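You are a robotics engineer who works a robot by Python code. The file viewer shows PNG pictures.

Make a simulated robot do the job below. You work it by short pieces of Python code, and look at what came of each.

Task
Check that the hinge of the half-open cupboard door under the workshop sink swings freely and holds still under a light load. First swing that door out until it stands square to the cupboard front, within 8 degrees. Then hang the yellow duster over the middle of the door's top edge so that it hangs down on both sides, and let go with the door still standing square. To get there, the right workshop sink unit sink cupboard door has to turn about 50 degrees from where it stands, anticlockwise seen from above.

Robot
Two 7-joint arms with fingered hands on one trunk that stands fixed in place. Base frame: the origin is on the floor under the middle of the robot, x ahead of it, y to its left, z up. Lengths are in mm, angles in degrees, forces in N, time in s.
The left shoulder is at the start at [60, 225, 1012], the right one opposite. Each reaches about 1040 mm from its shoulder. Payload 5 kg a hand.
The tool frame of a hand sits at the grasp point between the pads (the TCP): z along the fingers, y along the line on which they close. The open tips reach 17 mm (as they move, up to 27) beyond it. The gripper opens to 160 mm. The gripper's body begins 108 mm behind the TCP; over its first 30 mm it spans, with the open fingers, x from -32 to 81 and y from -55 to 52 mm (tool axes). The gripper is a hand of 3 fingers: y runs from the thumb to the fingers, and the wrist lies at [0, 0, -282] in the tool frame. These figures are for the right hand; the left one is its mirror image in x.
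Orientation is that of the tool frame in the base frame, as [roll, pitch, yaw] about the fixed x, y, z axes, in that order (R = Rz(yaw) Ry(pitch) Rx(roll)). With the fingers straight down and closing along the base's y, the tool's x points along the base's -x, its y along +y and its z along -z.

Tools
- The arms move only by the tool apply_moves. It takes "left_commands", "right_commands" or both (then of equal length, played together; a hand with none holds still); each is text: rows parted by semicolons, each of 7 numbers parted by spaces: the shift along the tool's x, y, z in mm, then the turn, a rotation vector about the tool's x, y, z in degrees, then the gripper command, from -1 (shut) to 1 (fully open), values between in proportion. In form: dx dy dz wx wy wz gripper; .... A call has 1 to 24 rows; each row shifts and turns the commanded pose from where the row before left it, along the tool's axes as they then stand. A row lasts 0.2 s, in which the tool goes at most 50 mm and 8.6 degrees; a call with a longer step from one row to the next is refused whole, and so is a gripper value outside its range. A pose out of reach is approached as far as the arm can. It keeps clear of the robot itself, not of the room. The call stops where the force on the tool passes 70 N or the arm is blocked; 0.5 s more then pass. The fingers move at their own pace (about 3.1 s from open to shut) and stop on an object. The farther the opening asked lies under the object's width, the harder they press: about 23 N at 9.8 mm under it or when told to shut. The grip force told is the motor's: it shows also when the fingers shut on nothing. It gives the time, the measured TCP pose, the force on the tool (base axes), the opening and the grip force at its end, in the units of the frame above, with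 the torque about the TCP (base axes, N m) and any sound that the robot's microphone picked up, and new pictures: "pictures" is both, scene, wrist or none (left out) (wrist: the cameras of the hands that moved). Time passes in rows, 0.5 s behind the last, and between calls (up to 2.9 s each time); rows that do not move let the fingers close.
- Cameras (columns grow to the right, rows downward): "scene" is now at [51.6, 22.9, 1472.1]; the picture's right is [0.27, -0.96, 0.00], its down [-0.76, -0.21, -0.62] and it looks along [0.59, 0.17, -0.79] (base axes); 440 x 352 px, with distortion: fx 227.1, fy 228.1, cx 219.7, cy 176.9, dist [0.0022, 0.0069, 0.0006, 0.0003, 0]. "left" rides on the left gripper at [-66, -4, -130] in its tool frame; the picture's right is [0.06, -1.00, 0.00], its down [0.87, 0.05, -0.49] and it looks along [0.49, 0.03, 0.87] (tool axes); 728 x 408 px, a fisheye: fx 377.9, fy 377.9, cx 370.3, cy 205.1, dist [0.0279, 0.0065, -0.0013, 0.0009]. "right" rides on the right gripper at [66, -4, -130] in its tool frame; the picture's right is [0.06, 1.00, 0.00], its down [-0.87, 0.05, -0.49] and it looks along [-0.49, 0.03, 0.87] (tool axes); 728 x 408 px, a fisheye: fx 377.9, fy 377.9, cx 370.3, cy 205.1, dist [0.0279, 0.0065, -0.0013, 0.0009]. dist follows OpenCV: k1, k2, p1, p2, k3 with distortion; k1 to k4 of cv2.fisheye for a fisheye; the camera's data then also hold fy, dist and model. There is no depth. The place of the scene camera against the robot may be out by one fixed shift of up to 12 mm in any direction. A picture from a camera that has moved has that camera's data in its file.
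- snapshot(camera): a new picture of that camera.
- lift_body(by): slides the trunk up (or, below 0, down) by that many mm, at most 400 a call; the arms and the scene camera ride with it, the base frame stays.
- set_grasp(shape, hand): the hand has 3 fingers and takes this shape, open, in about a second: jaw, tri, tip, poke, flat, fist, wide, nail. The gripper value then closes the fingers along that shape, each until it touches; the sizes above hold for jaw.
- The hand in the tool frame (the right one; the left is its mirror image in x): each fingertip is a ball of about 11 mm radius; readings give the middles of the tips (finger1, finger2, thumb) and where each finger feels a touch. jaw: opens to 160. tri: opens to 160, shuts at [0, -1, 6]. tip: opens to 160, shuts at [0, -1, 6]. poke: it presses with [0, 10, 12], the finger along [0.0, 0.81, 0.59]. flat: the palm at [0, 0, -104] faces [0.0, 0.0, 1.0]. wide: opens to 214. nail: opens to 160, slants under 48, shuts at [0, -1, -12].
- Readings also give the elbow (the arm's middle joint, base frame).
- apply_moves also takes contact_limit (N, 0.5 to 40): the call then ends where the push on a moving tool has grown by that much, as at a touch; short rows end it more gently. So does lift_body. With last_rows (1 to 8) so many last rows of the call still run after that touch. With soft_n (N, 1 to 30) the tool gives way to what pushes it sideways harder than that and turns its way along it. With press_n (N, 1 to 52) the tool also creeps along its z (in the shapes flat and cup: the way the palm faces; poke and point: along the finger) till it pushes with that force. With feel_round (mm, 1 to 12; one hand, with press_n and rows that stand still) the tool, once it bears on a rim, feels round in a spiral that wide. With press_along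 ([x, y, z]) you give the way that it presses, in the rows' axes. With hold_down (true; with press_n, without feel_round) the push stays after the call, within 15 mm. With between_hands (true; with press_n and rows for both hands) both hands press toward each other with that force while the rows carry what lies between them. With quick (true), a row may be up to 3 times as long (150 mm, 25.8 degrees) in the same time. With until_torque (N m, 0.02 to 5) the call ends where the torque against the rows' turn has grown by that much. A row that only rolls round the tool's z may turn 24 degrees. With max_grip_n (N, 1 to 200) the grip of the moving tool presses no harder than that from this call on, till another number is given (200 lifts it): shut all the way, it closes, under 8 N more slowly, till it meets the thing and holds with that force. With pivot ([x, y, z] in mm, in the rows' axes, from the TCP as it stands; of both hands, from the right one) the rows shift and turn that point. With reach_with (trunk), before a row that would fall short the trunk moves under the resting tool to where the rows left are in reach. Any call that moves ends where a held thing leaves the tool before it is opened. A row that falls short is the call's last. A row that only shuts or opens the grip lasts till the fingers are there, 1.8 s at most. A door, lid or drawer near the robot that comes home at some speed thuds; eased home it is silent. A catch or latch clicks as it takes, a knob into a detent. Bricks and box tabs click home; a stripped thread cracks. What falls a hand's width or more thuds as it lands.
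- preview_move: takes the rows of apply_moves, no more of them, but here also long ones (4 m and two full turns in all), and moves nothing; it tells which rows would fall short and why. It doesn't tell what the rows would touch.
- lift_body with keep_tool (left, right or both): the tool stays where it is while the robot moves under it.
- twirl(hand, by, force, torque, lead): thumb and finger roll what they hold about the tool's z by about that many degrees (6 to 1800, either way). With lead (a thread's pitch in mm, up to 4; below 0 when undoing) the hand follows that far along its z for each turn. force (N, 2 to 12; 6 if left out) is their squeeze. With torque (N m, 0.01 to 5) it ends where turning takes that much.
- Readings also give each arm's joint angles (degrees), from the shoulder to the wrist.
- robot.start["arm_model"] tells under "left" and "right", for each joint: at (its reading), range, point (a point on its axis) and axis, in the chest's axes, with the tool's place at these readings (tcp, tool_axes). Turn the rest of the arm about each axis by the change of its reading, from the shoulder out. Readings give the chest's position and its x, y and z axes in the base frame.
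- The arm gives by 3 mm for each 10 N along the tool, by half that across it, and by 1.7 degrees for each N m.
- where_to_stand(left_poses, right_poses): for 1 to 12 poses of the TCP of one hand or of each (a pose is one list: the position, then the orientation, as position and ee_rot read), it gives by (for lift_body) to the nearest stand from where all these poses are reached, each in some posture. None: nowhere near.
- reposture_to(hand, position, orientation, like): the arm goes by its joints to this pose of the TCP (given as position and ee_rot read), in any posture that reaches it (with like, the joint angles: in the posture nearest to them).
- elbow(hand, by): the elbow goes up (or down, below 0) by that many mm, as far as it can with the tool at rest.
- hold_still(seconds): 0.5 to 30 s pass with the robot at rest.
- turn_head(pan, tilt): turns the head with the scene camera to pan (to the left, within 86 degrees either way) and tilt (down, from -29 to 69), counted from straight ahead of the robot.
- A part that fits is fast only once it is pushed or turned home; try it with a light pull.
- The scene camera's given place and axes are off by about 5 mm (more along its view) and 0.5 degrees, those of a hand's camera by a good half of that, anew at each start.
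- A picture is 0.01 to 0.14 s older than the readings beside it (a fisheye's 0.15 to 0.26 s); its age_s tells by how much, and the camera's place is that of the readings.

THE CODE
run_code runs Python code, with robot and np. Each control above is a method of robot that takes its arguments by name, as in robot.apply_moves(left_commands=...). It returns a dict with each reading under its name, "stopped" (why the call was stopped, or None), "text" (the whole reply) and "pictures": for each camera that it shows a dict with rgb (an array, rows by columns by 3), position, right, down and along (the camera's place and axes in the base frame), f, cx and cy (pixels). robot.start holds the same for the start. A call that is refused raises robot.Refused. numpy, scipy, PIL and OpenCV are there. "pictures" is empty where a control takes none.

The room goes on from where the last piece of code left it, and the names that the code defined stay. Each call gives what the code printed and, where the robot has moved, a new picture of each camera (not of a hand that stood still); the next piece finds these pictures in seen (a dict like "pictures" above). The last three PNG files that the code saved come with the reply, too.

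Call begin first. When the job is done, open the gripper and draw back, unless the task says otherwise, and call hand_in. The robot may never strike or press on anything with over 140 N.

Request:
begin()

```text
The code runs in /workdir/runs/start0.
time: 0.0
left_position: [495.5, 273.1, 1153.7]
left_ee_rot: [-179.9, 0.0, 180.0]
left_ft_force: [-0.3, -0.4, 0.1]
left_moment: [0.01, 0.01, 0.0]
left_grip_width: 159.9
left_gripper_force: 0.1
left_shape: jaw
left_fingertips: [[-15.1, 91.6, 6.6], [14.7, 91.5, 6.4], [0.2, -92.4, 4.4]]
left_joint angles: [-12.7, 7.5, 0.2, 85.3, -56.1, 112.0, 66.6]
left_elbow: [148.2, 339.3, 1389.2]
right_position: [586.9, -193.1, 1075.6]
right_ee_rot: [-180.0, -0.1, 180.0]
right_ft_force: [0.3, 0.5, -0.6]
right_moment: [-0.03, 0.02, -0.02]
right_grip_width: 159.8
right_gripper_force: 0.1
right_shape: jaw
right_fingertips: [[15.2, 90.8, 7.1], [-14.3, 90.8, 6.7], [0.7, -91.8, 4.9]]
right_joint angles: [-13.2, 23.4, 3.5, 79.3, -51.8, 100.8, -101.2]
right_elbow: [249.7, -298.8, 1360.9]
trunk travel left (down, up): [-400.0, 190.0]
chest position: [-0.3, -0.0, 1012.9]
chest axes: [[1.0, -0.0002, -0.0001], [0.0002, 1.0, 0.0], [0.0001, 0.0, 1.0]]
head pan, tilt: [15.7, 52.0]
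at 0 s; pictures: scene, right, left
```

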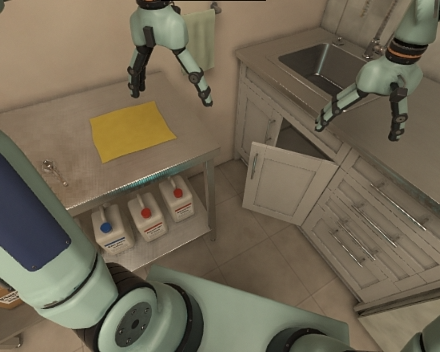

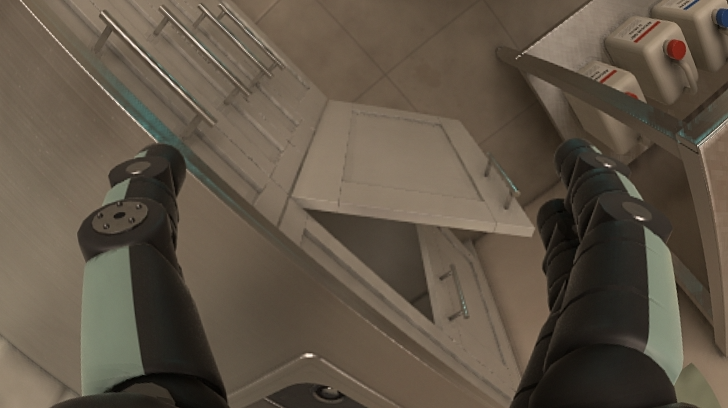

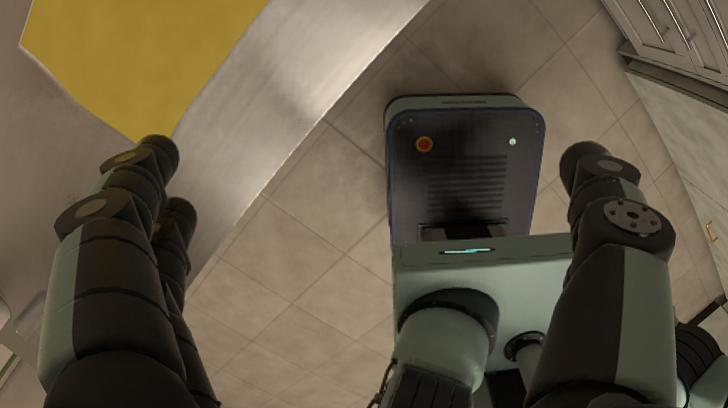

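```python
import numpy as np, cv2
from PIL import Image
s=robot.start
print(s.keys())
for k,v in s['pictures'].items():
    print(k,{a:(b if a!='rgb' else b.shape) for a,b in v.items()})
print(s['arm_model'])
def save(img,name,scale=1):
    im=Image.fromarray(img)
    if scale!=1: im=im.resize((int(im.width*scale),int(im.height*scale)),Image.LANCZOS)
    im.save(name)
save(s['pictures']['scene']['rgb'],'scene.png',3)
save(s['pictures']['right']['rgb'],'right.png',2)
```

```text
dict_keys(['stopped', 'text', 'time', 'left_position', 'left_ee_rot', 'left_ft_force', 'left_moment', 'left_grip_width', 'left_gripper_force', 'left_shape', 'left_fingertips', 'left_joint angles', 'left_elbow', 'right_position', 'right_ee_rot', 'right_ft_force', 'right_moment', 'right_grip_width', 'right_gripper_force', 'right_shape', 'right_fingertips', 'right_joint angles', 'right_elbow', 'trunk travel left (down, up)', 'chest position', 'chest axes', 'head pan, tilt', 'pictures', 'arm_model'])
scene {'position': array([  51.6,   22.9, 1472.1]), 'right': array([ 0.2698, -0.9629,  0.    ]), 'down': array([-0.7591, -0.2127, -0.6153]), 'along': array([ 0.5925,  0.166 , -0.7883]), 'f': 227.1, 'cx': 219.7, 'cy': 176.9, 'fy': 228.1, 'dist': array([0.0022, 0.0069, 0.0006, 0.0003, 0.    ]), 'model': 'radial', 'age_s': 0.028, 'rgb': (352, 440, 3)}
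right {'position': array([ 522.1, -198.1, 1205.6]), 'right': array([-6.210e-02,  9.981e-01,  9.000e-04]), 'down': array([0.8694, 0.0537, 0.4913]), 'along': array([ 0.4904,  0.0313, -0.871 ]), 'f': 377.9, 'cx': 370.3, 'cy': 205.1, 'fy': 377.9, 'dist': array([ 0.0279,  0.0065, -0.0013,  0.0009]), 'model': 'fisheye', 'age_s': 0.203, 'rgb': (408, 728, 3)}
left {'position': array([ 560.9,  269.2, 1283.8]), 'right': array([-6.24e-02, -9.98e-01, -3.00e-04]), 'down': array([-0.8689,  0.0542,  0.492 ]), 'along': array([-0.4911,  0.031 , -0.8706]), 'f': 377.9, 'cx': 370.3, 'cy': 205.1, 'fy': 377.9, 'dist': array([ 0.0279,  0.0065, -0.0013,  0.0009]), 'model': 'fisheye', 'age_s': 0.184, 'rgb': (408, 728, 3)}
{'left': {'at': [-12.72, 7.55, 0.23, 85.27, -56.12, 111.99, 66.57], 'range': [[-129.0, 129.0], [-84.0, 118.0], [-147.0, 147.0], [2.0, 147.0], [-164.0, 164.0], [-164.0, 164.0], [-172.0, 172.0]], 'point': [[59.9, 166.2, -160.3], [59.9, 224.8, 0.1], [75.4, 262.5, 113.5], [148.9, 340.5, 376.3], [260.9, 327.8, 416.4], [494.7, 273.2, 423.8], [494.8, 273.2, 353.8]], 'axis': [[-0.0001, 0.3429, 0.9394], [0.2202, 0.9163, -0.3345], [-0.128, -0.3128, -0.9412], [0.2241, 0.9153, -0.3346], [-0.9734, 0.2271, -0.0307], [-0.3442, 0.7946, 0.5001], [-0.0001, 0.0, 1.0]], 'slides': [False, False, False, False, False, False, False], 'tcp': [494.8, 273.2, 142.1], 'tool_axes': [[-1.0, 0.0002, -0.0001], [0.0002, 1.0, 0.0], [0.0001, 0.0, -1.0]]}, 'right': {'at': [-13.22, 23.4, 3.47, 79.32, -51.83, 100.77, -101.2], 'range': [[-129.0, 129.0], [-84.0, 118.0], [-147.0, 147.0], [2.0, 147.0], [-164.0, 164.0], [-164.0, 164.0], [-172.0, 172.0]], 'point': [[59.9, -166.3, -160.3], [59.9, -224.8, 0.1], [106.5, -252.5, 107.7], [249.3, -301.9, 348.0], [363.4, -275.2, 371.7], [588.0, -193.8, 345.3], [588.0, -193.8, 275.3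]], 'axis': [[0.0001, 0.3429, -0.9394], [-0.2287, 0.9145, 0.3338], [0.3865, -0.2294, 0.8933], [-0.2823, 0.8926, 0.3514], [0.9344, 0.3388, -0.1098], [0.1685, 0.8496, -0.4999], [0.0001, 0.0003, -1.0]], 'slides': [False, False, False, False, False, False, False], 'tcp': [588.0, -193.7, 63.6], 'tool_axes': [[-1.0, 0.0003, -0.0001], [0.0003, 1.0, 0.0003], [0.0001, 0.0003, -1.0]]}}
at 0 s; pictures: scene.png, right.png
```

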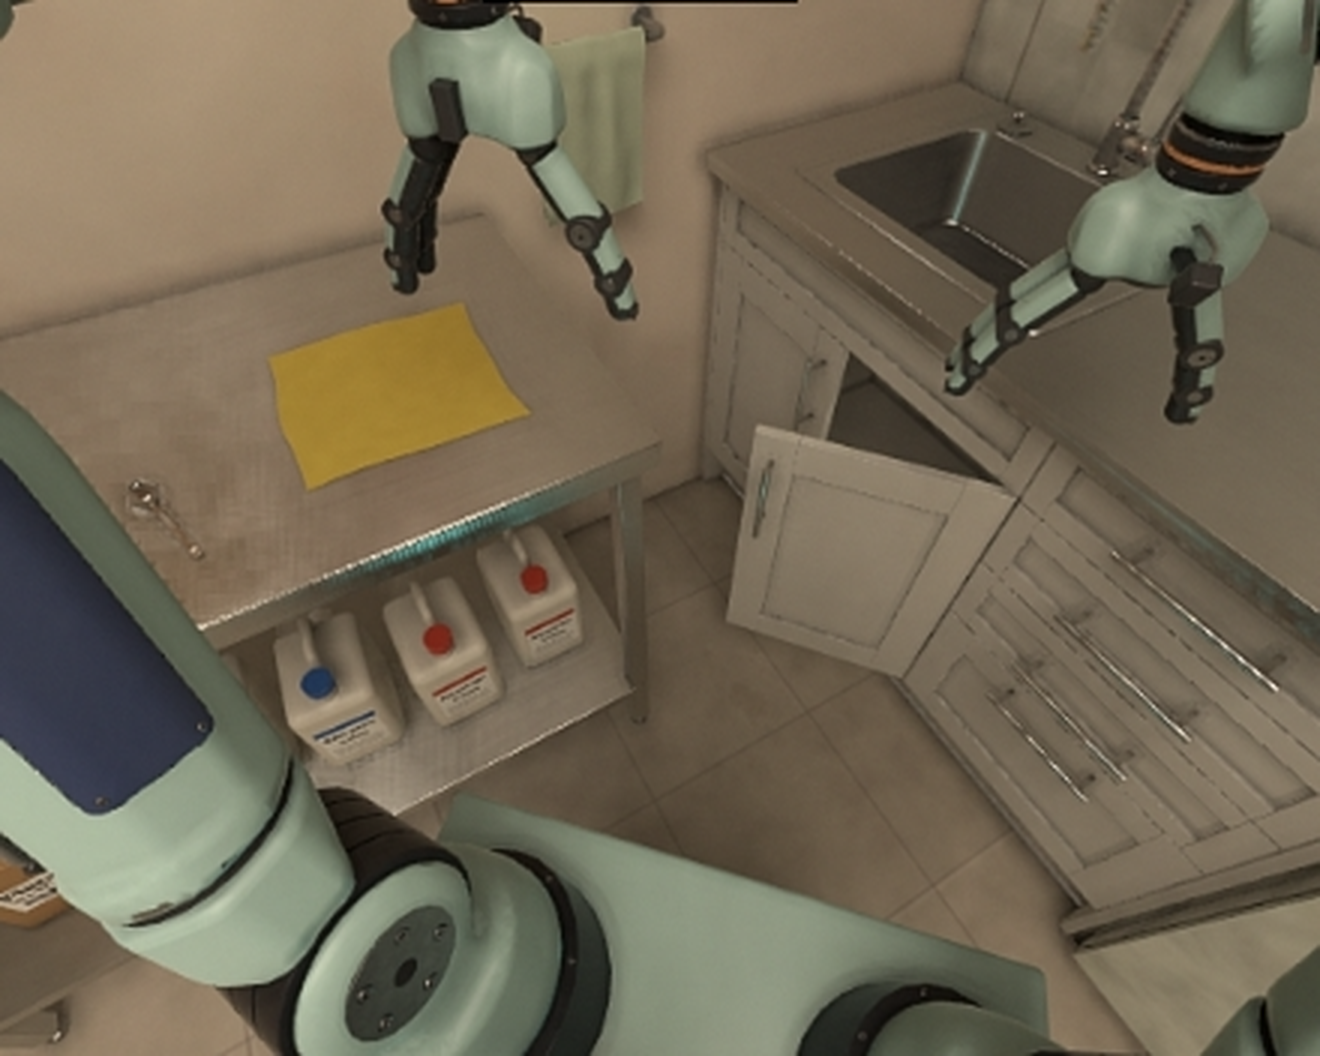

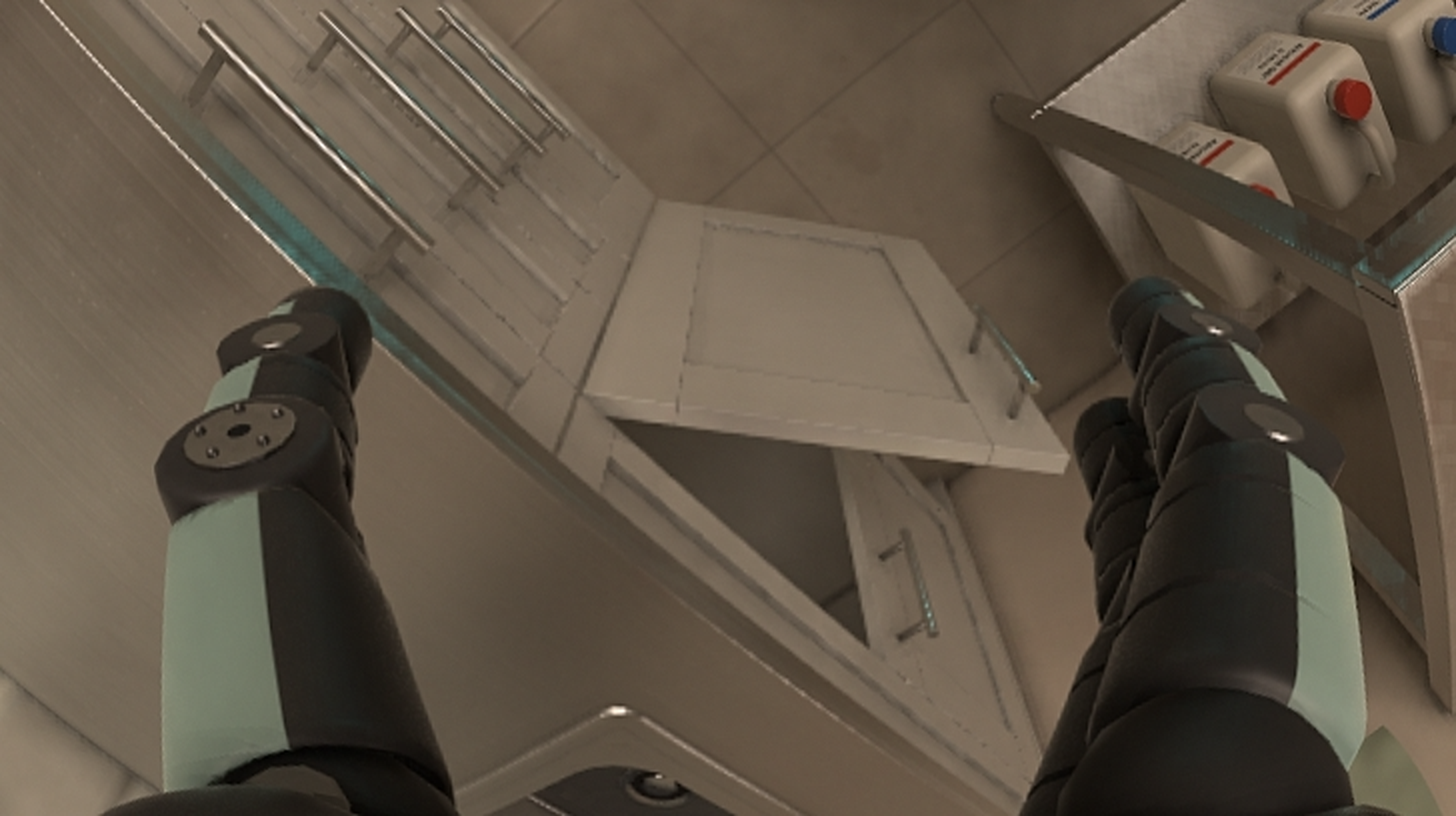

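```python
from scipy.spatial.transform import Rotation as Rot
def Kmat(c): return np.array([[c['f'],0,c['cx']],[0,c['fy'],c['cy']],[0,0,1.]])
def ray(c,u,v):
    p=np.array([[[u,v]]],float)
    if c['model']=='fisheye': n=cv2.fisheye.undistortPoints(p,Kmat(c),np.array(c['dist'],float))[0,0]
    else: n=cv2.undistortPoints(p,Kmat(c),np.array(c['dist'],float))[0,0]
    d=n[0]*c['right']+n[1]*c['down']+c['along']
    return np.array(c['position'],float),d/np.linalg.norm(d)
def proj(c,P):
    P=np.atleast_2d(np.array(P,float))-c['position']
    q=np.stack([P@c['right'],P@c['down'],P@c['along']],1)
    if c['model']=='fisheye':
        r=np.hypot(q[:,0],q[:,1]); th=np.arctan2(r,q[:,2]); k=c['dist']
        td=th*(1+k[0]*th**2+k[1]*th**4+k[2]*th**6+k[3]*th**8)
        return np.stack([c['f']*td*q[:,0]/r+c['cx'],c['fy']*td*q[:,1]/r+c['cy']],1)
    return cv2.projectPoints(q,np.zeros(3),np.zeros(3),Kmat(c),np.array(c['dist'],float))[0][:,0]
def tri(rays):
    A=np.zeros((3,3));b=np.zeros(3)
    for o,d in rays:
        M=np.eye(3)-np.outer(d,d);A+=M;b+=M@o
    P=np.linalg.solve(A,b)
    return P,[round(float(np.linalg.norm(np.cross(P-o,d))),1) for o,d in rays]
def onz(c,u,v,z):
    o,d=ray(c,u,v); return o+d*(z-o[2])/d[2]
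np.set_printoptions(precision=1,suppress=True)
S=s['pictures']['scene'];Rr=s['pictures']['right'];L=s['pictures']['left']
def t2(a,b): return tri([ray(S,(a[0]+.5)/3-.5,(a[1]+.5)/3-.5),ray(Rr,(b[0]+.5)/2-.5,(b[1]+.5)/2-.5)])
print('door top free front',t2((756,430),(1066,456)))
print('door top hinge front',t2((1017,498),(583,394)))
print('door bottom free',t2((726,622),(918,240)))
print('door bottom hinge',t2((902,678),(657,199)))
print('handle top',t2((771,461),(1037,388)))
print('handle bot',t2((757,537),(978,308)))
print('drawer1 handle a',t2((1114,552),(430,247)))
print('drawer1 handle b',t2((1277,689),(207,25)))
print('drawer2 handle a',t2((1058,614),(497,190)))
print('drawer2 handle b',t2((1188,740),(324,14)))
print('table corner',t2((660,443),(1397,293)))
print('table foot',t2((640,722),(997,103)))
def t3(a,b): return tri([ray(S,(a[0]+.5)/3-.5,(a[1]+.5)/3-.5),ray(L,*b)])
print('duster corner',t3((309,489),(19,46)),t3((309,489),(155,150)))
save(L['rgb'],'left.png',2)
```

```text
door top free front (array([818.2,  82.1, 741.4]), [10.3, 10.3])
door top hinge front (array([ 762.6, -283.6,  771.1]), [4.4, 4.4])
door bottom free (array([810.7,  80.6, 185.9]), [10.8, 10.8])
door bottom hinge (array([ 766.9, -286.6,  215.8]), [8.4, 8.4])
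handle top (array([765.2,  46.9, 734.4]), [12.5, 12.5])
handle bot (array([768.4,  49.5, 554.1]), [7.3, 7.3])
drawer1 handle a (array([ 639.6, -354.1,  839.5]), [0.5, 0.5])
drawer1 handle b (array([ 511.4, -494.3,  826.2]), [2.1, 2.1])
drawer2 handle a (array([ 642.9, -357.7,  698. ]), [2.8, 2.8])
drawer2 handle b (array([ 511.5, -492.9,  687.2]), [0.1, 0.1])
table corner (array([602.1, 175.6, 900. ]), [5.9, 5.9])
table foot (array([614. , 221.6,  14.6]), [8.2, 8.2])
duster corner (array([592.8, 768.9, 755.9]), [79.5, 79.5]) (array([434.8, 538.1, 898. ]), [1.4, 1.4])
at 0 s; pictures: left.png
```

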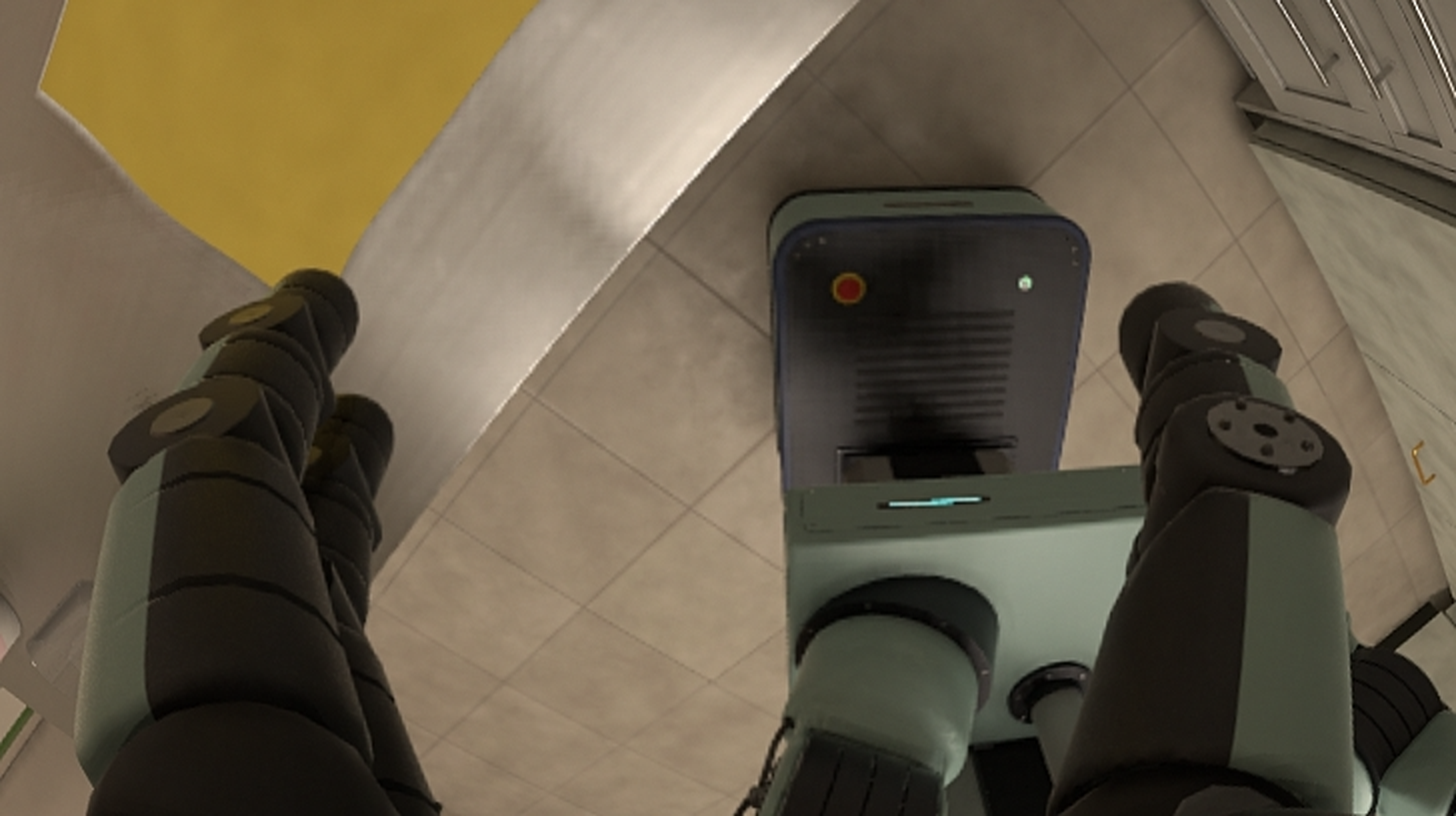

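```python
def p3(a,z): return onz(S,(a[0]+.5)/3-.5,(a[1]+.5)/3-.5,z)
dc=[p3(a,900) for a in [(269,357),(464,303),(530,413),(309,489)]]
print(dc,[np.linalg.norm(dc[i]-dc[i-1]) for i in range(4)])
print('table',[p3(a,900) for a in [(660,443),(484,213),(200,628),(0,340)]])
print('spoon',p3((145,495),905),p3((196,552),905))
print('counter',[p3(a,920) for a in [(706,153),(1320,608),(962,82)]])
state=dict(s)
def upd(r):
    global state
    for k,v in r.items():
        if k not in('pictures',): state[k]=v
    return r
def pose(h):
    return np.array(state[h+'_position'],float),Rot.from_euler('xyz',state[h+'_ee_rot'],degrees=True)
grip={'left':1.0,'right':1.0}
def rows_path(p0,R0,wps,g,step=40,astep=7):
    rows=[];p,R=p0,R0
    for w in wps:
        p1,R1=np.array(w[0],float),w[1]
        gg=w[2] if len(w)>2 else g
        rv=(R.inv()*R1).as_rotvec()
        n=max(1,int(np.ceil(max(np.linalg.norm(p1-p)/step,np.degrees(np.linalg.norm(rv))/astep))))
        Rk=R
        for i in range(n):
            d=Rk.inv().apply((p1-p)/n)
            rows.append(list(d)+list(np.degrees(rv/n))+[gg])
            Rk=Rk*Rot.from_rotvec(rv/n)
        p,R=p1,R1
    return rows
def txt(rows): return '; '.join(' '.join('%.3f'%x for x in r) for r in rows)
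def brief(r,h):
    print('t',r['time'],'stopped',r['stopped'],h,r[h+'_position'],r[h+'_ee_rot'],'F',r[h+'_ft_force'],'w',r[h+'_grip_width'],'gf',r[h+'_gripper_force'],'q',r[h+'_joint angles'],'elb',r[h+'_elbow'],'chest z',r['chest position'][2])
def move(h,wps,step=40,astep=7,pictures=None,quiet=False,**kw):
    p0,R0=pose(h)
    rows=rows_path(p0,R0,wps,grip[h],step,astep)
    for i in range(0,len(rows),24):
        a={h+'_commands':txt(rows[i:i+24])}
        if pictures and i+24>=len(rows): a['pictures']=pictures
        r=upd(robot.apply_moves(**a,**kw))
        if r['stopped']: break
    grip[h]=rows[-1][6]
    if not quiet: brief(r,h)
    return r
def preview(h,wps,step=40,astep=7):
    p0,R0=pose(h)
    rows=rows_path(p0,R0,wps,grip[h],1e9,1e9)
    r=robot.preview_move(**{h+'_commands':txt(rows)})
    print(r['text']);return r
def Rzy(z,y):
    z=np.array(z,float);z/=np.linalg.norm(z);y=np.array(y,float);y-=z*(y@z);y/=np.linalg.norm(y)
    return Rot.from_matrix(np.stack([np.cross(y,z),y,z],1))
def down(yaw): # y axis points along azimuth yaw
    return Rzy([0,0,-1],[np.cos(np.radians(yaw)),np.sin(np.radians(yaw)),0])
preview('right',[([560,-80,1000],down(90))])
preview('right',[([560,-80,850],down(90))])
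```

```text
[array([623.9, 722.9, 900. ]), array([806.3, 527.9, 900. ]), array([616.3, 347.6, 900. ]), array([433.8, 538.1, 900. ])] [np.float64(265.13401850691787), np.float64(267.03827639328387), np.float64(261.9521898303526), np.float64(263.7476322533864)]
table [array([609.4, 179.3, 900. ]), array([1050.7,  608.8,  900. ]), array([250.7, 536.5, 900. ]), array([ 556.5, 1090.1,  900. ])]
spoon [374.4 701.3 905. ] [323.6 595.7 905. ]
counter [array([1321.9,  292.8,  920. ]), array([ 547. , -481.3,  920. ]), array([1784.6, -148.6,  920. ])]
every row is in reach
right fingertips at the last pose, as now bent (base frame): [[546.0, 9.0, 993.0], [576.0, 9.0, 993.0], [561.0, -173.0, 995.0]]
every row is in reach
right fingertips at the last pose, as now bent (base frame): [[547.0, 10.0, 843.0], [577.0, 10.0, 843.0], [562.0, -172.0, 845.0]]
at 0 s; pictures: scene
```

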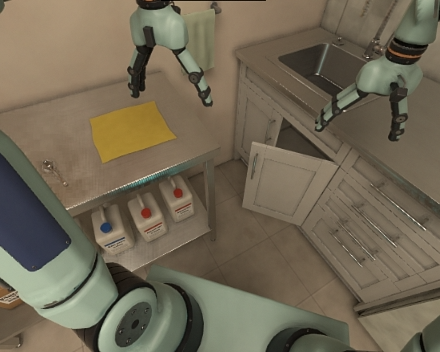

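```python
views=[Rr]
r=move('right',[([640,-40,1040],down(90))])
r=robot.snapshot(camera='right');views.append(r['pictures']['right'])
save(views[-1]['rgb'],'v1.png',2)
r=move('right',[([540,-80,960],down(90))])
r=robot.snapshot(camera='right');views.append(r['pictures']['right'])
save(views[-1]['rgb'],'v2.png',2)
```

```text
t 1.5 stopped None right [641.2, -39.5, 1040.9] [-179.8, -0.1, 179.9] F [0.3, 0.0, -0.1] w 159.9 gf 0.0 q [-23.2, 41.3, 4.9, 62.9, -53.7, 103.9, -91.9] elb [328.0, -206.2, 1310.3] chest z 1012.9
t 2.8 stopped None right [538.2, -80.3, 959.3] [-180.0, 0.2, -180.0] F [-0.1, -0.1, 0.4] w 159.9 gf 0.1 q [-18.5, 26.9, 7.5, 99.2, -45.4, 76.7, -73.9] elb [266.0, -275.7, 1358.8] chest z 1012.9
at 3 s; pictures: scene, right, v1.png, v2.png
```

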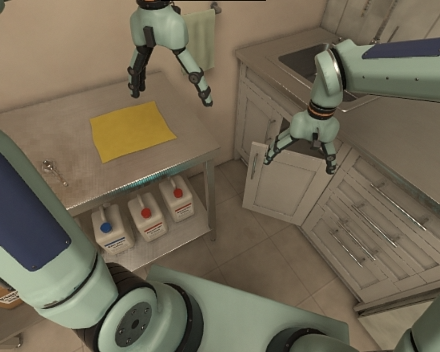

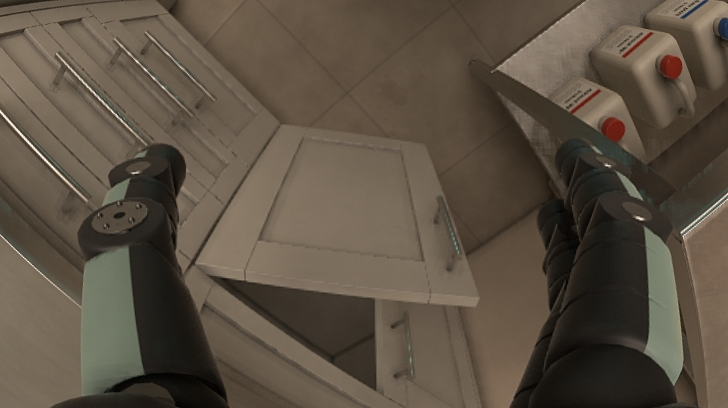

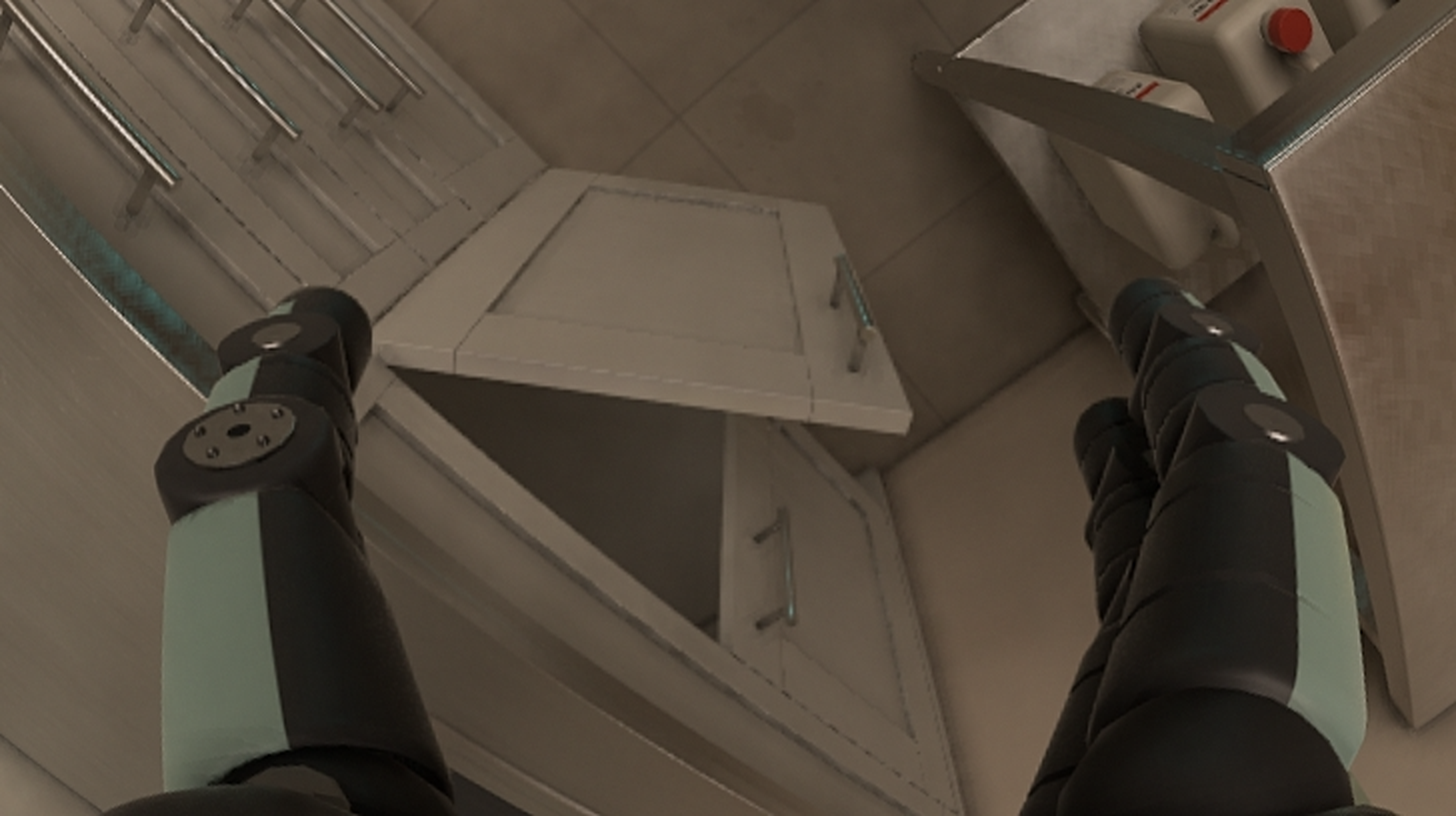

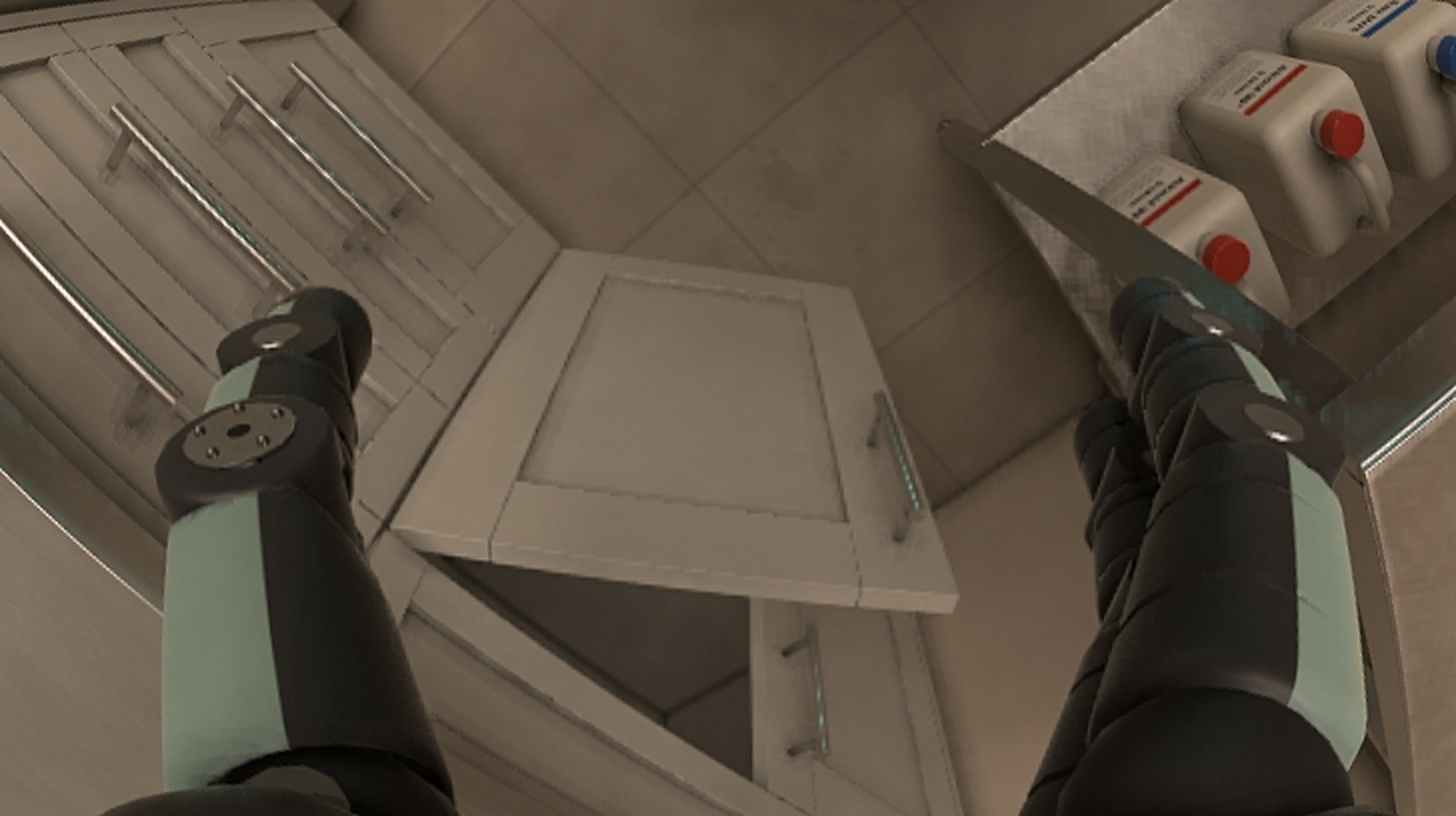

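```python
def tv(pts,vs=None,sc=2):
    vs=vs or views
    return tri([ray(c,(p[0]+.5)/sc-.5,(p[1]+.5)/sc-.5) for c,p in zip(vs,pts) if p is not None])
pts={'top free front':[(1066,456),(912,412),(957,596)],
'top free back':[(1063,473),(906,434),(951,613)],
'top hinge front':[(583,394),None,(391,526)],
'stile hinge front':[(680,399),(456,349),(490,541)],
'stile free front':[(992,443),(812,399),(859,587)],
'bot free':[(918,240),(828,205),(851,288)],
'bot hinge':[(657,199),(551,168),(563,248)],
'handle top':[(1037,388),(869,335),(917,516)],
'handle bot':[(978,308),(842,256),(880,392)],
'post top base':[(1013,415),(854,369),(898,539)],
'post bot base':[(974,350),(835,305),(872,445)],
'dr1 a':[(430,247),(174,181),(178,399)],
'dr2 a':[(497,190),(297,135),None],
'dr2 b':[(324,14),None,(115,107)],
'dr3 a':[(543,152),(379,109),(386,232)],
'dr3 b':[(402,9),None,(231,77)],
'dr4 a':[(568,134),(421,95),(429,199)],
'dr4 b':[(441,8),None,(294,65)],
'left handle top':[(934,636),(792,623),(826,754)],
'left handle bot':[(906,532),(783,509),(811,626)],
'table corner':[(1397,293),(1268,170),(1365,470)]}
G={}
for k,v in pts.items():
    G[k],e=tv(v);print(k,G[k],e)
def az(a,b): d=b-a;return np.degrees(np.arctan2(d[1],d[0]))
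print(az(G['top hinge front'],G['top free front']),az(G['bot hinge'],G['bot free']),az(G['dr2 b'],G['dr2 a']),az(G['dr3 b'],G['dr3 a']),az(G['dr4 b'],G['dr4 a']),az(G['dr2 b'],G['left handle top']))
```

```text
top free front [826.8  90.8 711.4] [0.3, 1.6, 1.4]
top free back [841.3  89.2 715.5] [1.2, 0.9, 1.7]
top hinge front [ 787.3 -298.9  719.9] [1.5, 1.5]
stile hinge front [ 789.1 -226.5  721.7] [1.5, 1.9, 1.9]
stile free front [816.   18.2 716.5] [1.6, 1.7, 1.9]
bot free [829.9  94.8  94.8] [0.8, 2.0, 2.5]
bot hinge [ 790.4 -305.7  107.9] [1.1, 2.4, 3.2]
handle top [779.5  58.1 684.7] [2.2, 1.4, 2.8]
handle bot [780.9  60.8 502.1] [1.9, 0.8, 2.5]
post top base [819.2  55.5 660.2] [1.3, 1.0, 2.0]
post bot base [816.8  54.5 533.2] [1.5, 1.5, 2.5]
dr1 a [ 651.6 -373.1  796.5] [1.6, 0.8, 1.0]
dr2 a [ 654.3 -378.3  640.9] [1.4, 1.4]
dr2 b [ 509.1 -512.4  654.1] [1.8, 1.8]
dr3 a [ 653.4 -378.9  492.7] [0.9, 1.7, 1.8]
dr3 b [ 508.5 -510.5  510.8] [1.8, 1.8]
dr4 a [ 651.2 -377.1  392.5] [1.4, 2.2, 2.8]
dr4 b [ 509.3 -514.8  398.9] [0.9, 0.9]
left handle top [1071.7   33.2  676.4] [1.4, 0.7, 1.5]
left handle bot [1060.9   29.6  516.4] [1.7, 0.8, 2.3]
table corner [601.8 187.2 883.8] [0.2, 0.3, 0.5]
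84.20455225348424 84.37250198316632 42.72759954622288 42.22395481830703 44.13886808147513 44.12246386641199
at 3 s; pictures: none, as the robot has not moved
```

```python
def u(a): return np.array([np.cos(np.radians(a)),np.sin(np.radians(a)),0.])
def Rhp(head,pitch,side=1):
    z=u(head)*np.cos(np.radians(pitch))+np.array([0,0,-np.sin(np.radians(pitch))])
    return Rzy(z,u(head+90*side))
def RZ(a): return Rot.from_euler('z',a,degrees=True)
H=np.array([795,-300,0.])
hb=np.array([780,59,600.])
def P6(p,R): return [float(x) for x in list(p)+list(R.as_euler('xyz',degrees=True))]
for pitch in (15,30,45):
  for side in (1,-1):
    ps=[P6(H+RZ(a).apply(hb-H),Rhp(-6+a+o,pitch,side)) for a,o in ((0,10),(25,0),(50,-10))]
    print(pitch,side,robot.where_to_stand(right_poses=ps)['text'])
ps=[P6(H+RZ(a).apply(np.array([826,20,700.])-H),down(-6+a)) for a in (0,25,50)]
print(robot.where_to_stand(right_poses=ps)['text'])
```

```text
15 1 by: -100.0
15 -1 by: -100.0
30 1 by: 0.0
30 -1 by: 0.0
45 1 by: -100.0
45 -1 by: -100.0
by: None
at 3 s; pictures: scene
```

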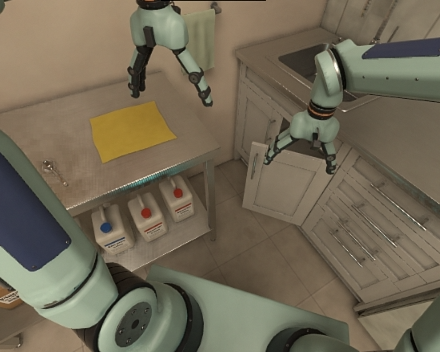

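```python
Rg=Rhp(2,30,1); hb=np.array([780,59,597.])
pre=hb-130*Rg.apply([0,0,1])
print(pre)
mid=([600,-20,800],Rhp(0,60,1))
preview('right',[mid,(pre,Rg)])
wp=[mid,(pre,Rg),(hb,Rg)]+[(H+RZ(a).apply(hb-H),Rhp(2+a*0.7,30,1)) for a in (10,20,30,40,50,55)]
preview('right',wp)
```

```text
[667.5  55.1 662. ]
every row is in reach
right fingertips at the last pose, as now bent (base frame): [[664.0, 146.0, 646.0], [679.0, 146.0, 672.0], [677.0, -36.0, 659.0]]
every row is in reach
right fingertips at the last pose, as now bent (base frame): [[434.0, -39.0, 580.0], [446.0, -29.0, 606.0], [558.0, -173.0, 593.0]]
at 3 s; pictures: scene
```

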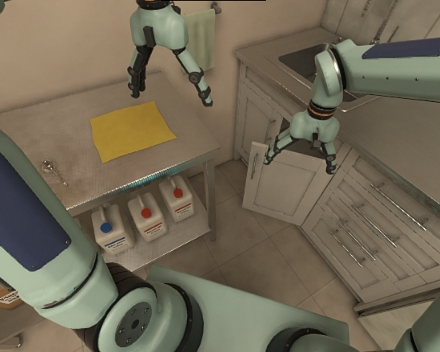

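```python
grip['right']=0.0
r=move('right',[mid],step=30,astep=6)
r=robot.snapshot(camera='right');views.append(r['pictures']['right'])
save(views[-1]['rgb'],'v3.png',2)
r=move('right',[(pre,Rg)],step=25,astep=5)
r=robot.snapshot(camera='right');views.append(r['pictures']['right'])
save(views[-1]['rgb'],'v4.png',2)
for k in ('handle top','handle bot','post top base','post bot base','top free front','top hinge front'): print(k,proj(views[3],G[k])*2,proj(views[4],G[k])*2)
```

```text
t 4.8 stopped None right [601.2, -19.3, 799.3] [179.8, 29.9, 179.9] F [0.7, 1.0, -0.4] w 86.2 gf 0.1 q [-42.9, 42.7, -19.8, 119.2, -90.5, 19.8, 12.4] elb [285.5, -133.9, 1333.7] chest z 1012.9
t 6.8 stopped None right [669.3, 54.6, 662.5] [180.0, 60.1, -178.0] F [-0.2, -0.3, -0.5] w 79.2 gf 0.0 q [-39.0, 76.3, -13.2, 109.8, -162.0, 67.2, 64.3] elb [375.4, -17.2, 1152.1] chest z 1011.9
handle top [[888.  391.6]] [[728.4 464.3]]
handle bot [[865.  148.1]] [[762.8 -20.8]]
post top base [[864.  391.8]] [[719.8 394.6]]
post bot base [[849.4 221.2]] [[735.7  87.1]]
top free front [[931.9 485.8]] [[799.2 526.1]]
top hinge front [[199.1 424.4]] [[-30.3 481.9]]
at 7 s; pictures: scene, right, v3.png, v4.png
```

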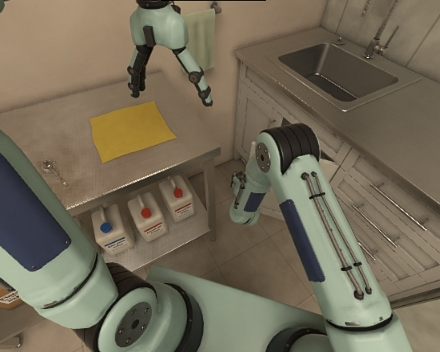

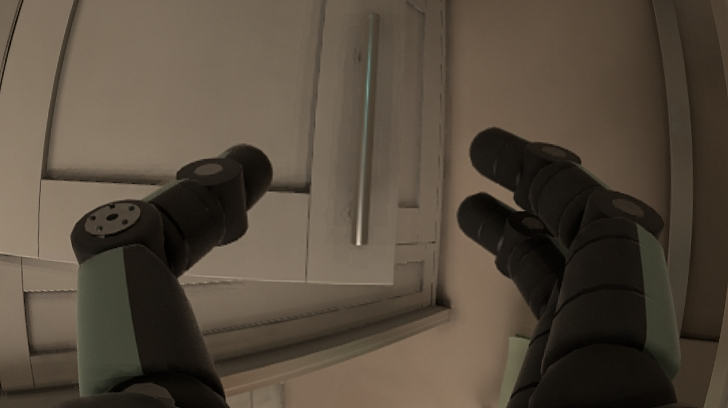

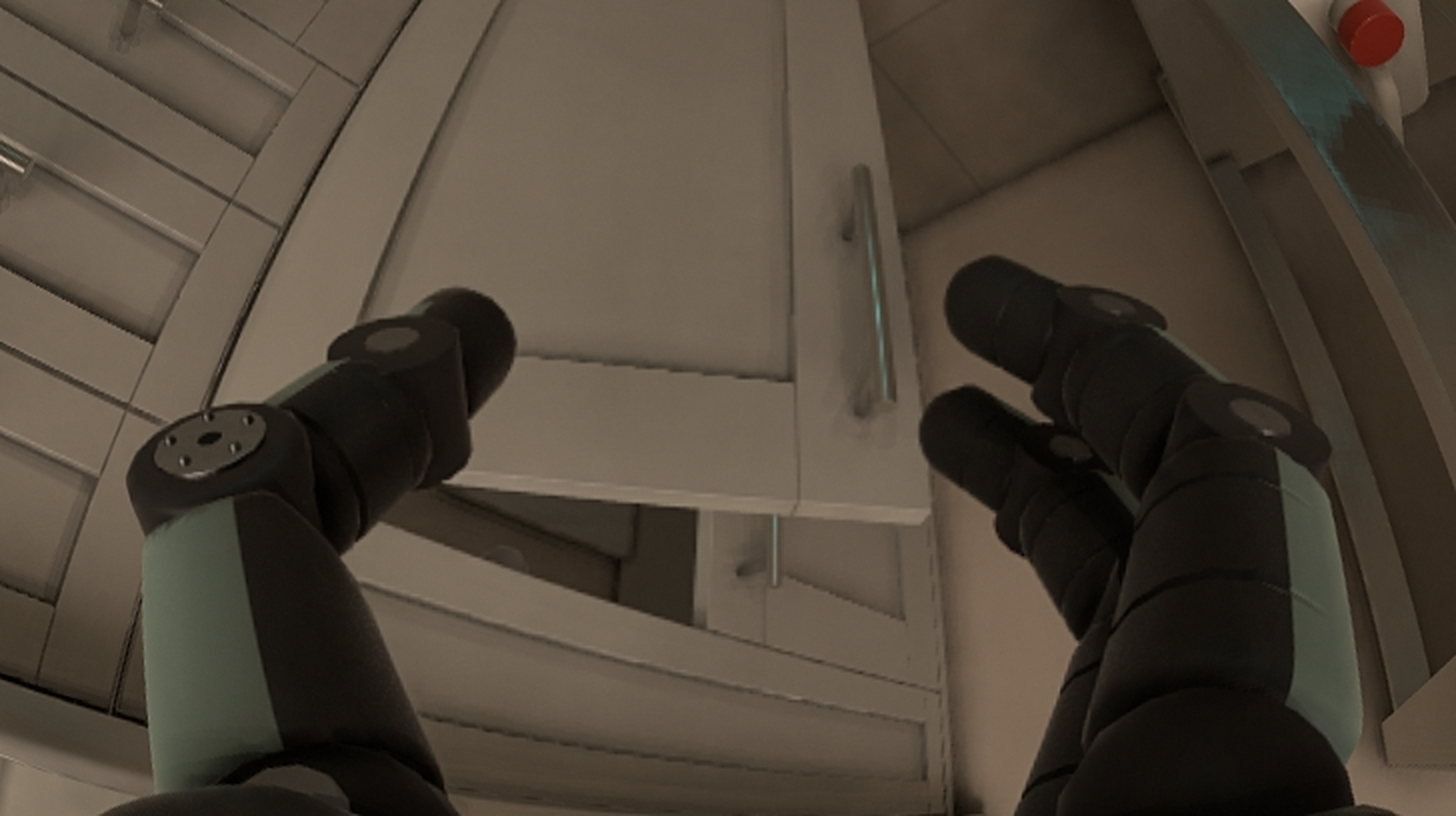

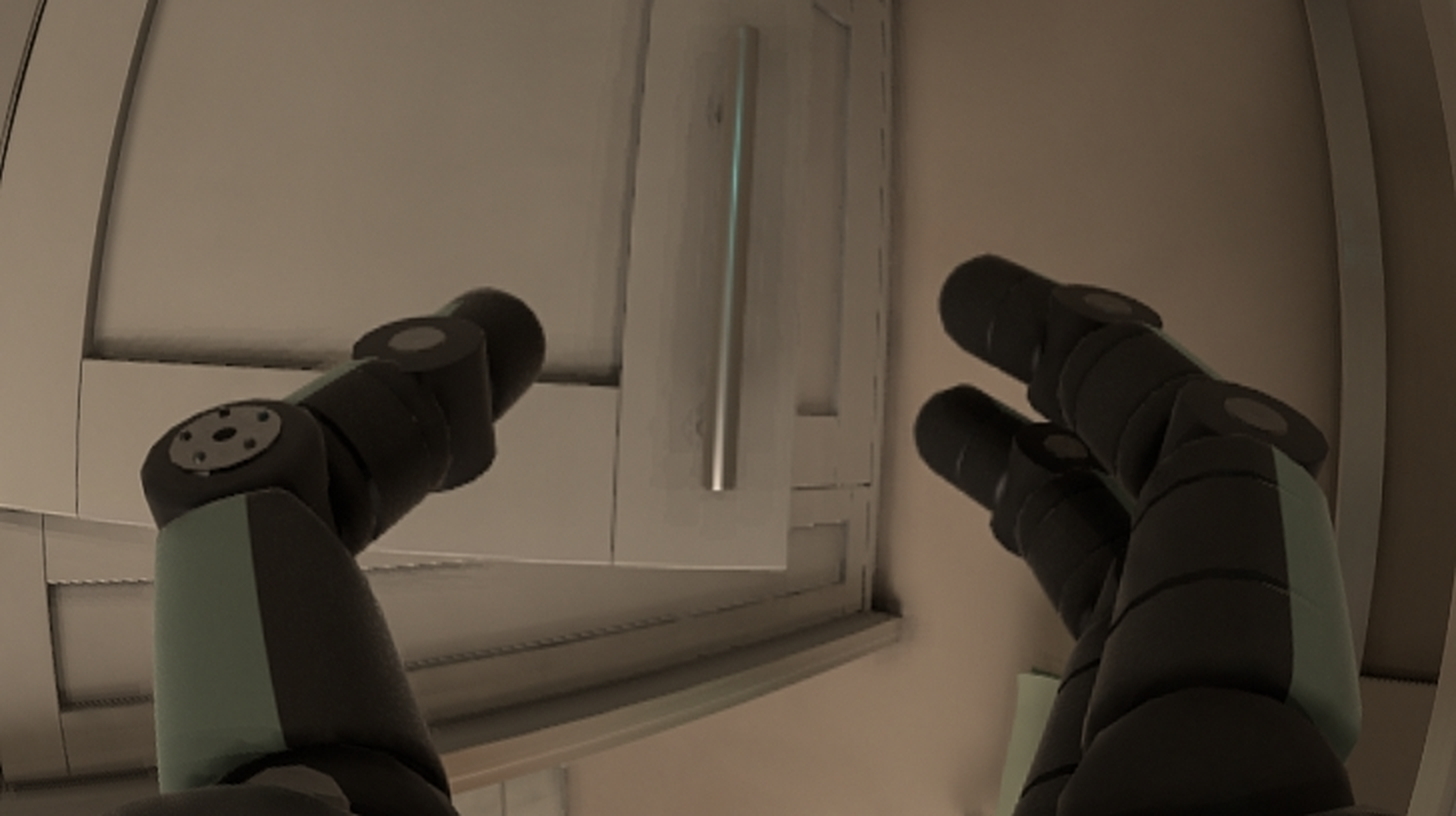

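```python
from scipy.optimize import least_squares
ex={'top free front':[(930,511),(786,569)],'top free back':[(923,524),None],'stile free front':[(798,501),(611,565)],'stile hinge front':[None,(77,515)],
'handle top':[(887,400),(721,489)],'handle bot':[(861,167),(748,29)],'post top base':[(860,412),None],'post bot base':[(848,236),(715,112)],'left handle top':[(775,585),None]}
obs=[]
for k,v in pts.items():
    vv=list(v)+ex.get(k,[None,None])
    for i,p in enumerate(vv):
        if p is not None: obs.append((k,i,(np.array(p)+.5)/2-.5))
sc={'top free front':(756,430),'top hinge front':(1017,498),'bot free':(726,622),'bot hinge':(902,678),'handle top':(771,461),'handle bot':(757,537),'dr1 a':(1114,552),'dr2 a':(1058,614),'dr2 b':(1188,740),'table corner':(660,443),'dr3 b':(1124,779),'dr4 b':(1087,800),'dr3 a':(1019,668),'dr4 a':(995,696)}
for k,p in sc.items(): obs.append((k,-1,(np.array(p)+.5)/3-.5))
def corr(c,x):
    M=np.stack([c['right'],c['down'],c['along']],1)
    M2=M@Rot.from_rotvec(np.radians(x[3:6])).as_matrix()
    d=dict(c);d['position']=c['position']+M@x[:3];d['right'],d['down'],d['along']=M2.T
    return d
names=list(pts)
def res(x):
    cs=[corr(corr(c,x[:6]),x[12+6*i:18+6*i]) for i,c in enumerate(views[:5])]+[corr(S,x[6:12])]
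    P=x[42:].reshape(-1,3)
    out=[(proj(cs[i],P[names.index(k)])[0]-p)/0.8 for k,i,p in obs]
    return np.concatenate(out+[x[:3]/3,x[3:6]/.35,x[6:9]/9,x[9:12]/.5,(x[12:42].reshape(5,6)/np.array([.7,.7,.7,.12,.12,.12])).ravel()])
x0=np.concatenate([np.zeros(42)]+[G[k] for k in names])
o=least_squares(res,x0,loss='soft_l1')
np.set_printoptions(precision=2)
print(o.x[:12],np.sqrt(np.mean(o.fun**2)));print(o.x[12:42].reshape(5,6))
np.set_printoptions(precision=1)
XR=o.x[:6];XS=o.x[6:12]
G2={k:o.x[42+3*i:45+3*i] for i,k in enumerate(names)}
for k in names: print(k,G2[k])
G=G2
print(az(G['top hinge front'],G['top free front']),az(G['bot hinge'],G['bot free']),az(G['dr2 b'],G['dr2 a']),az(G['dr3 b'],G['dr3 a']),az(G['dr4 b'],G['dr4 a']),az(G['dr2 b'],G['left handle top']))
```

```text
[-0.07  0.46 -2.92 -0.23  0.01 -0.06 -2.77  5.46 -2.3  -0.56 -0.04  0.07] 0.8405411336505675
[[ 0.16 -0.15 -0.13 -0.04  0.04  0.03]
 [-0.3  -0.18  0.02  0.05 -0.12 -0.12]
 [ 0.31  1.15 -0.04 -0.19  0.1   0.02]
 [-0.31 -0.32  0.11  0.14 -0.04  0.02]
 [ 0.12  0.04 -0.07 -0.02  0.01  0.01]]
top free front [818.5  85.6 730. ]
top free back [834.8  85.4 730.6]
top hinge front [ 787.7 -296.9  726.7]
stile hinge front [ 789.2 -225.2  729.4]
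stile free front [811.4  16.5 730.3]
bot free [824.1  88.7 133.6]
bot hinge [ 788.1 -300.   140.1]
handle top [777.4  56.  694.7]
handle bot [774.3  55.5 528.7]
post top base [813.1  51.4 677.2]
post bot base [814.6  51.2 547. ]
dr1 a [ 651.7 -370.6  803.6]
dr2 a [ 653.7 -373.7  655.3]
dr2 b [ 511.7 -510.5  658. ]
dr3 a [ 655.  -376.6  502.6]
dr3 b [ 511.9 -510.4  512. ]
dr4 a [ 653.3 -375.3  402.7]
dr4 b [ 513.5 -511.9  405.2]
left handle top [1057.8   29.6  695.5]
left handle bot [1050.5   27.1  536.9]
table corner [600.1 180.9 893.1]
85.40754534622377 84.70965477337536 43.92489932245669 43.065388055670766 44.329063156537345 44.67948776061737
at 7 s; pictures: none, as the robot has not moved
```

```python
hb=np.array([777,56,610.])
grip['right']=-0.25
r=move('right',[(hb-50*Rg.apply([0,0,1]),Rg)],step=20)
r=move('right',[(hb,Rg)],step=10,contact_limit=5)
print(r['text'])
```

```text
t 8.1 stopped None right [731.9, 55.0, 633.6] [-179.8, 60.0, -177.6] F [0.6, 0.2, 1.7] w 60.5 gf 0.0 q [-33.4, 80.7, -13.5, 97.1, -161.3, 59.9, 61.7] elb [402.8, -36.7, 1114.1] chest z 1011.9
t 10.6 stopped None right [779.6, 54.5, 611.9] [-179.9, 60.0, -177.7] F [0.8, 0.8, 0.8] w 60.4 gf 0.1 q [-30.2, 85.0, -14.2, 86.3, -159.3, 53.4, 60.3] elb [414.4, -40.7, 1076.5] chest z 1010.6
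time: 10.6
left_position: [495.6, 273.1, 1153.7]
left_ee_rot: [-179.9, 0.0, 180.0]
left_ft_force: [0.5, 0.3, 0.1]
left_moment: [0.01, -0.02, -0.02]
left_grip_width: 159.9
left_gripper_force: 0.1
left_shape: jaw
left_fingertips: [[-15.1, 91.6, 6.6], [14.7, 91.5, 6.4], [0.2, -92.4, 4.4]]
left_joint angles: [-12.8, 7.6, 0.3, 85.0, -56.3, 112.3, 66.4]
left_elbow: [148.7, 339.5, 1386.6]
right_position: [779.6, 54.5, 611.9]
right_ee_rot: [-179.9, 60.0, -177.7]
right_ft_force: [0.8, 0.8, 0.8]
right_moment: [0.02, 0.01, 0.03]
right_grip_width: 60.4
right_gripper_force: 0.1
right_shape: jaw
right_fingertips: [[14.1, 40.6, 6.5], [-14.2, 40.8, 6.0], [0.0, -42.7, 5.3]]
right_joint angles: [-30.2, 85.0, -14.2, 86.3, -159.3, 53.4, 60.3]
right_elbow: [414.4, -40.7, 1076.5]
right joints allow a turn about the tool's z of: [130.0, -300.0]
trunk travel left (down, up): [-400.0, 190.0]
chest position: [-0.9, -0.1, 1010.6]
chest axes: [[1.0, 0.0, -0.0001], [0.0, 1.0, -0.0001], [0.0001, 0.0001, 1.0]]
head pan, tilt: [15.7, 52.0]
at 11 s; pictures: scene, right
```

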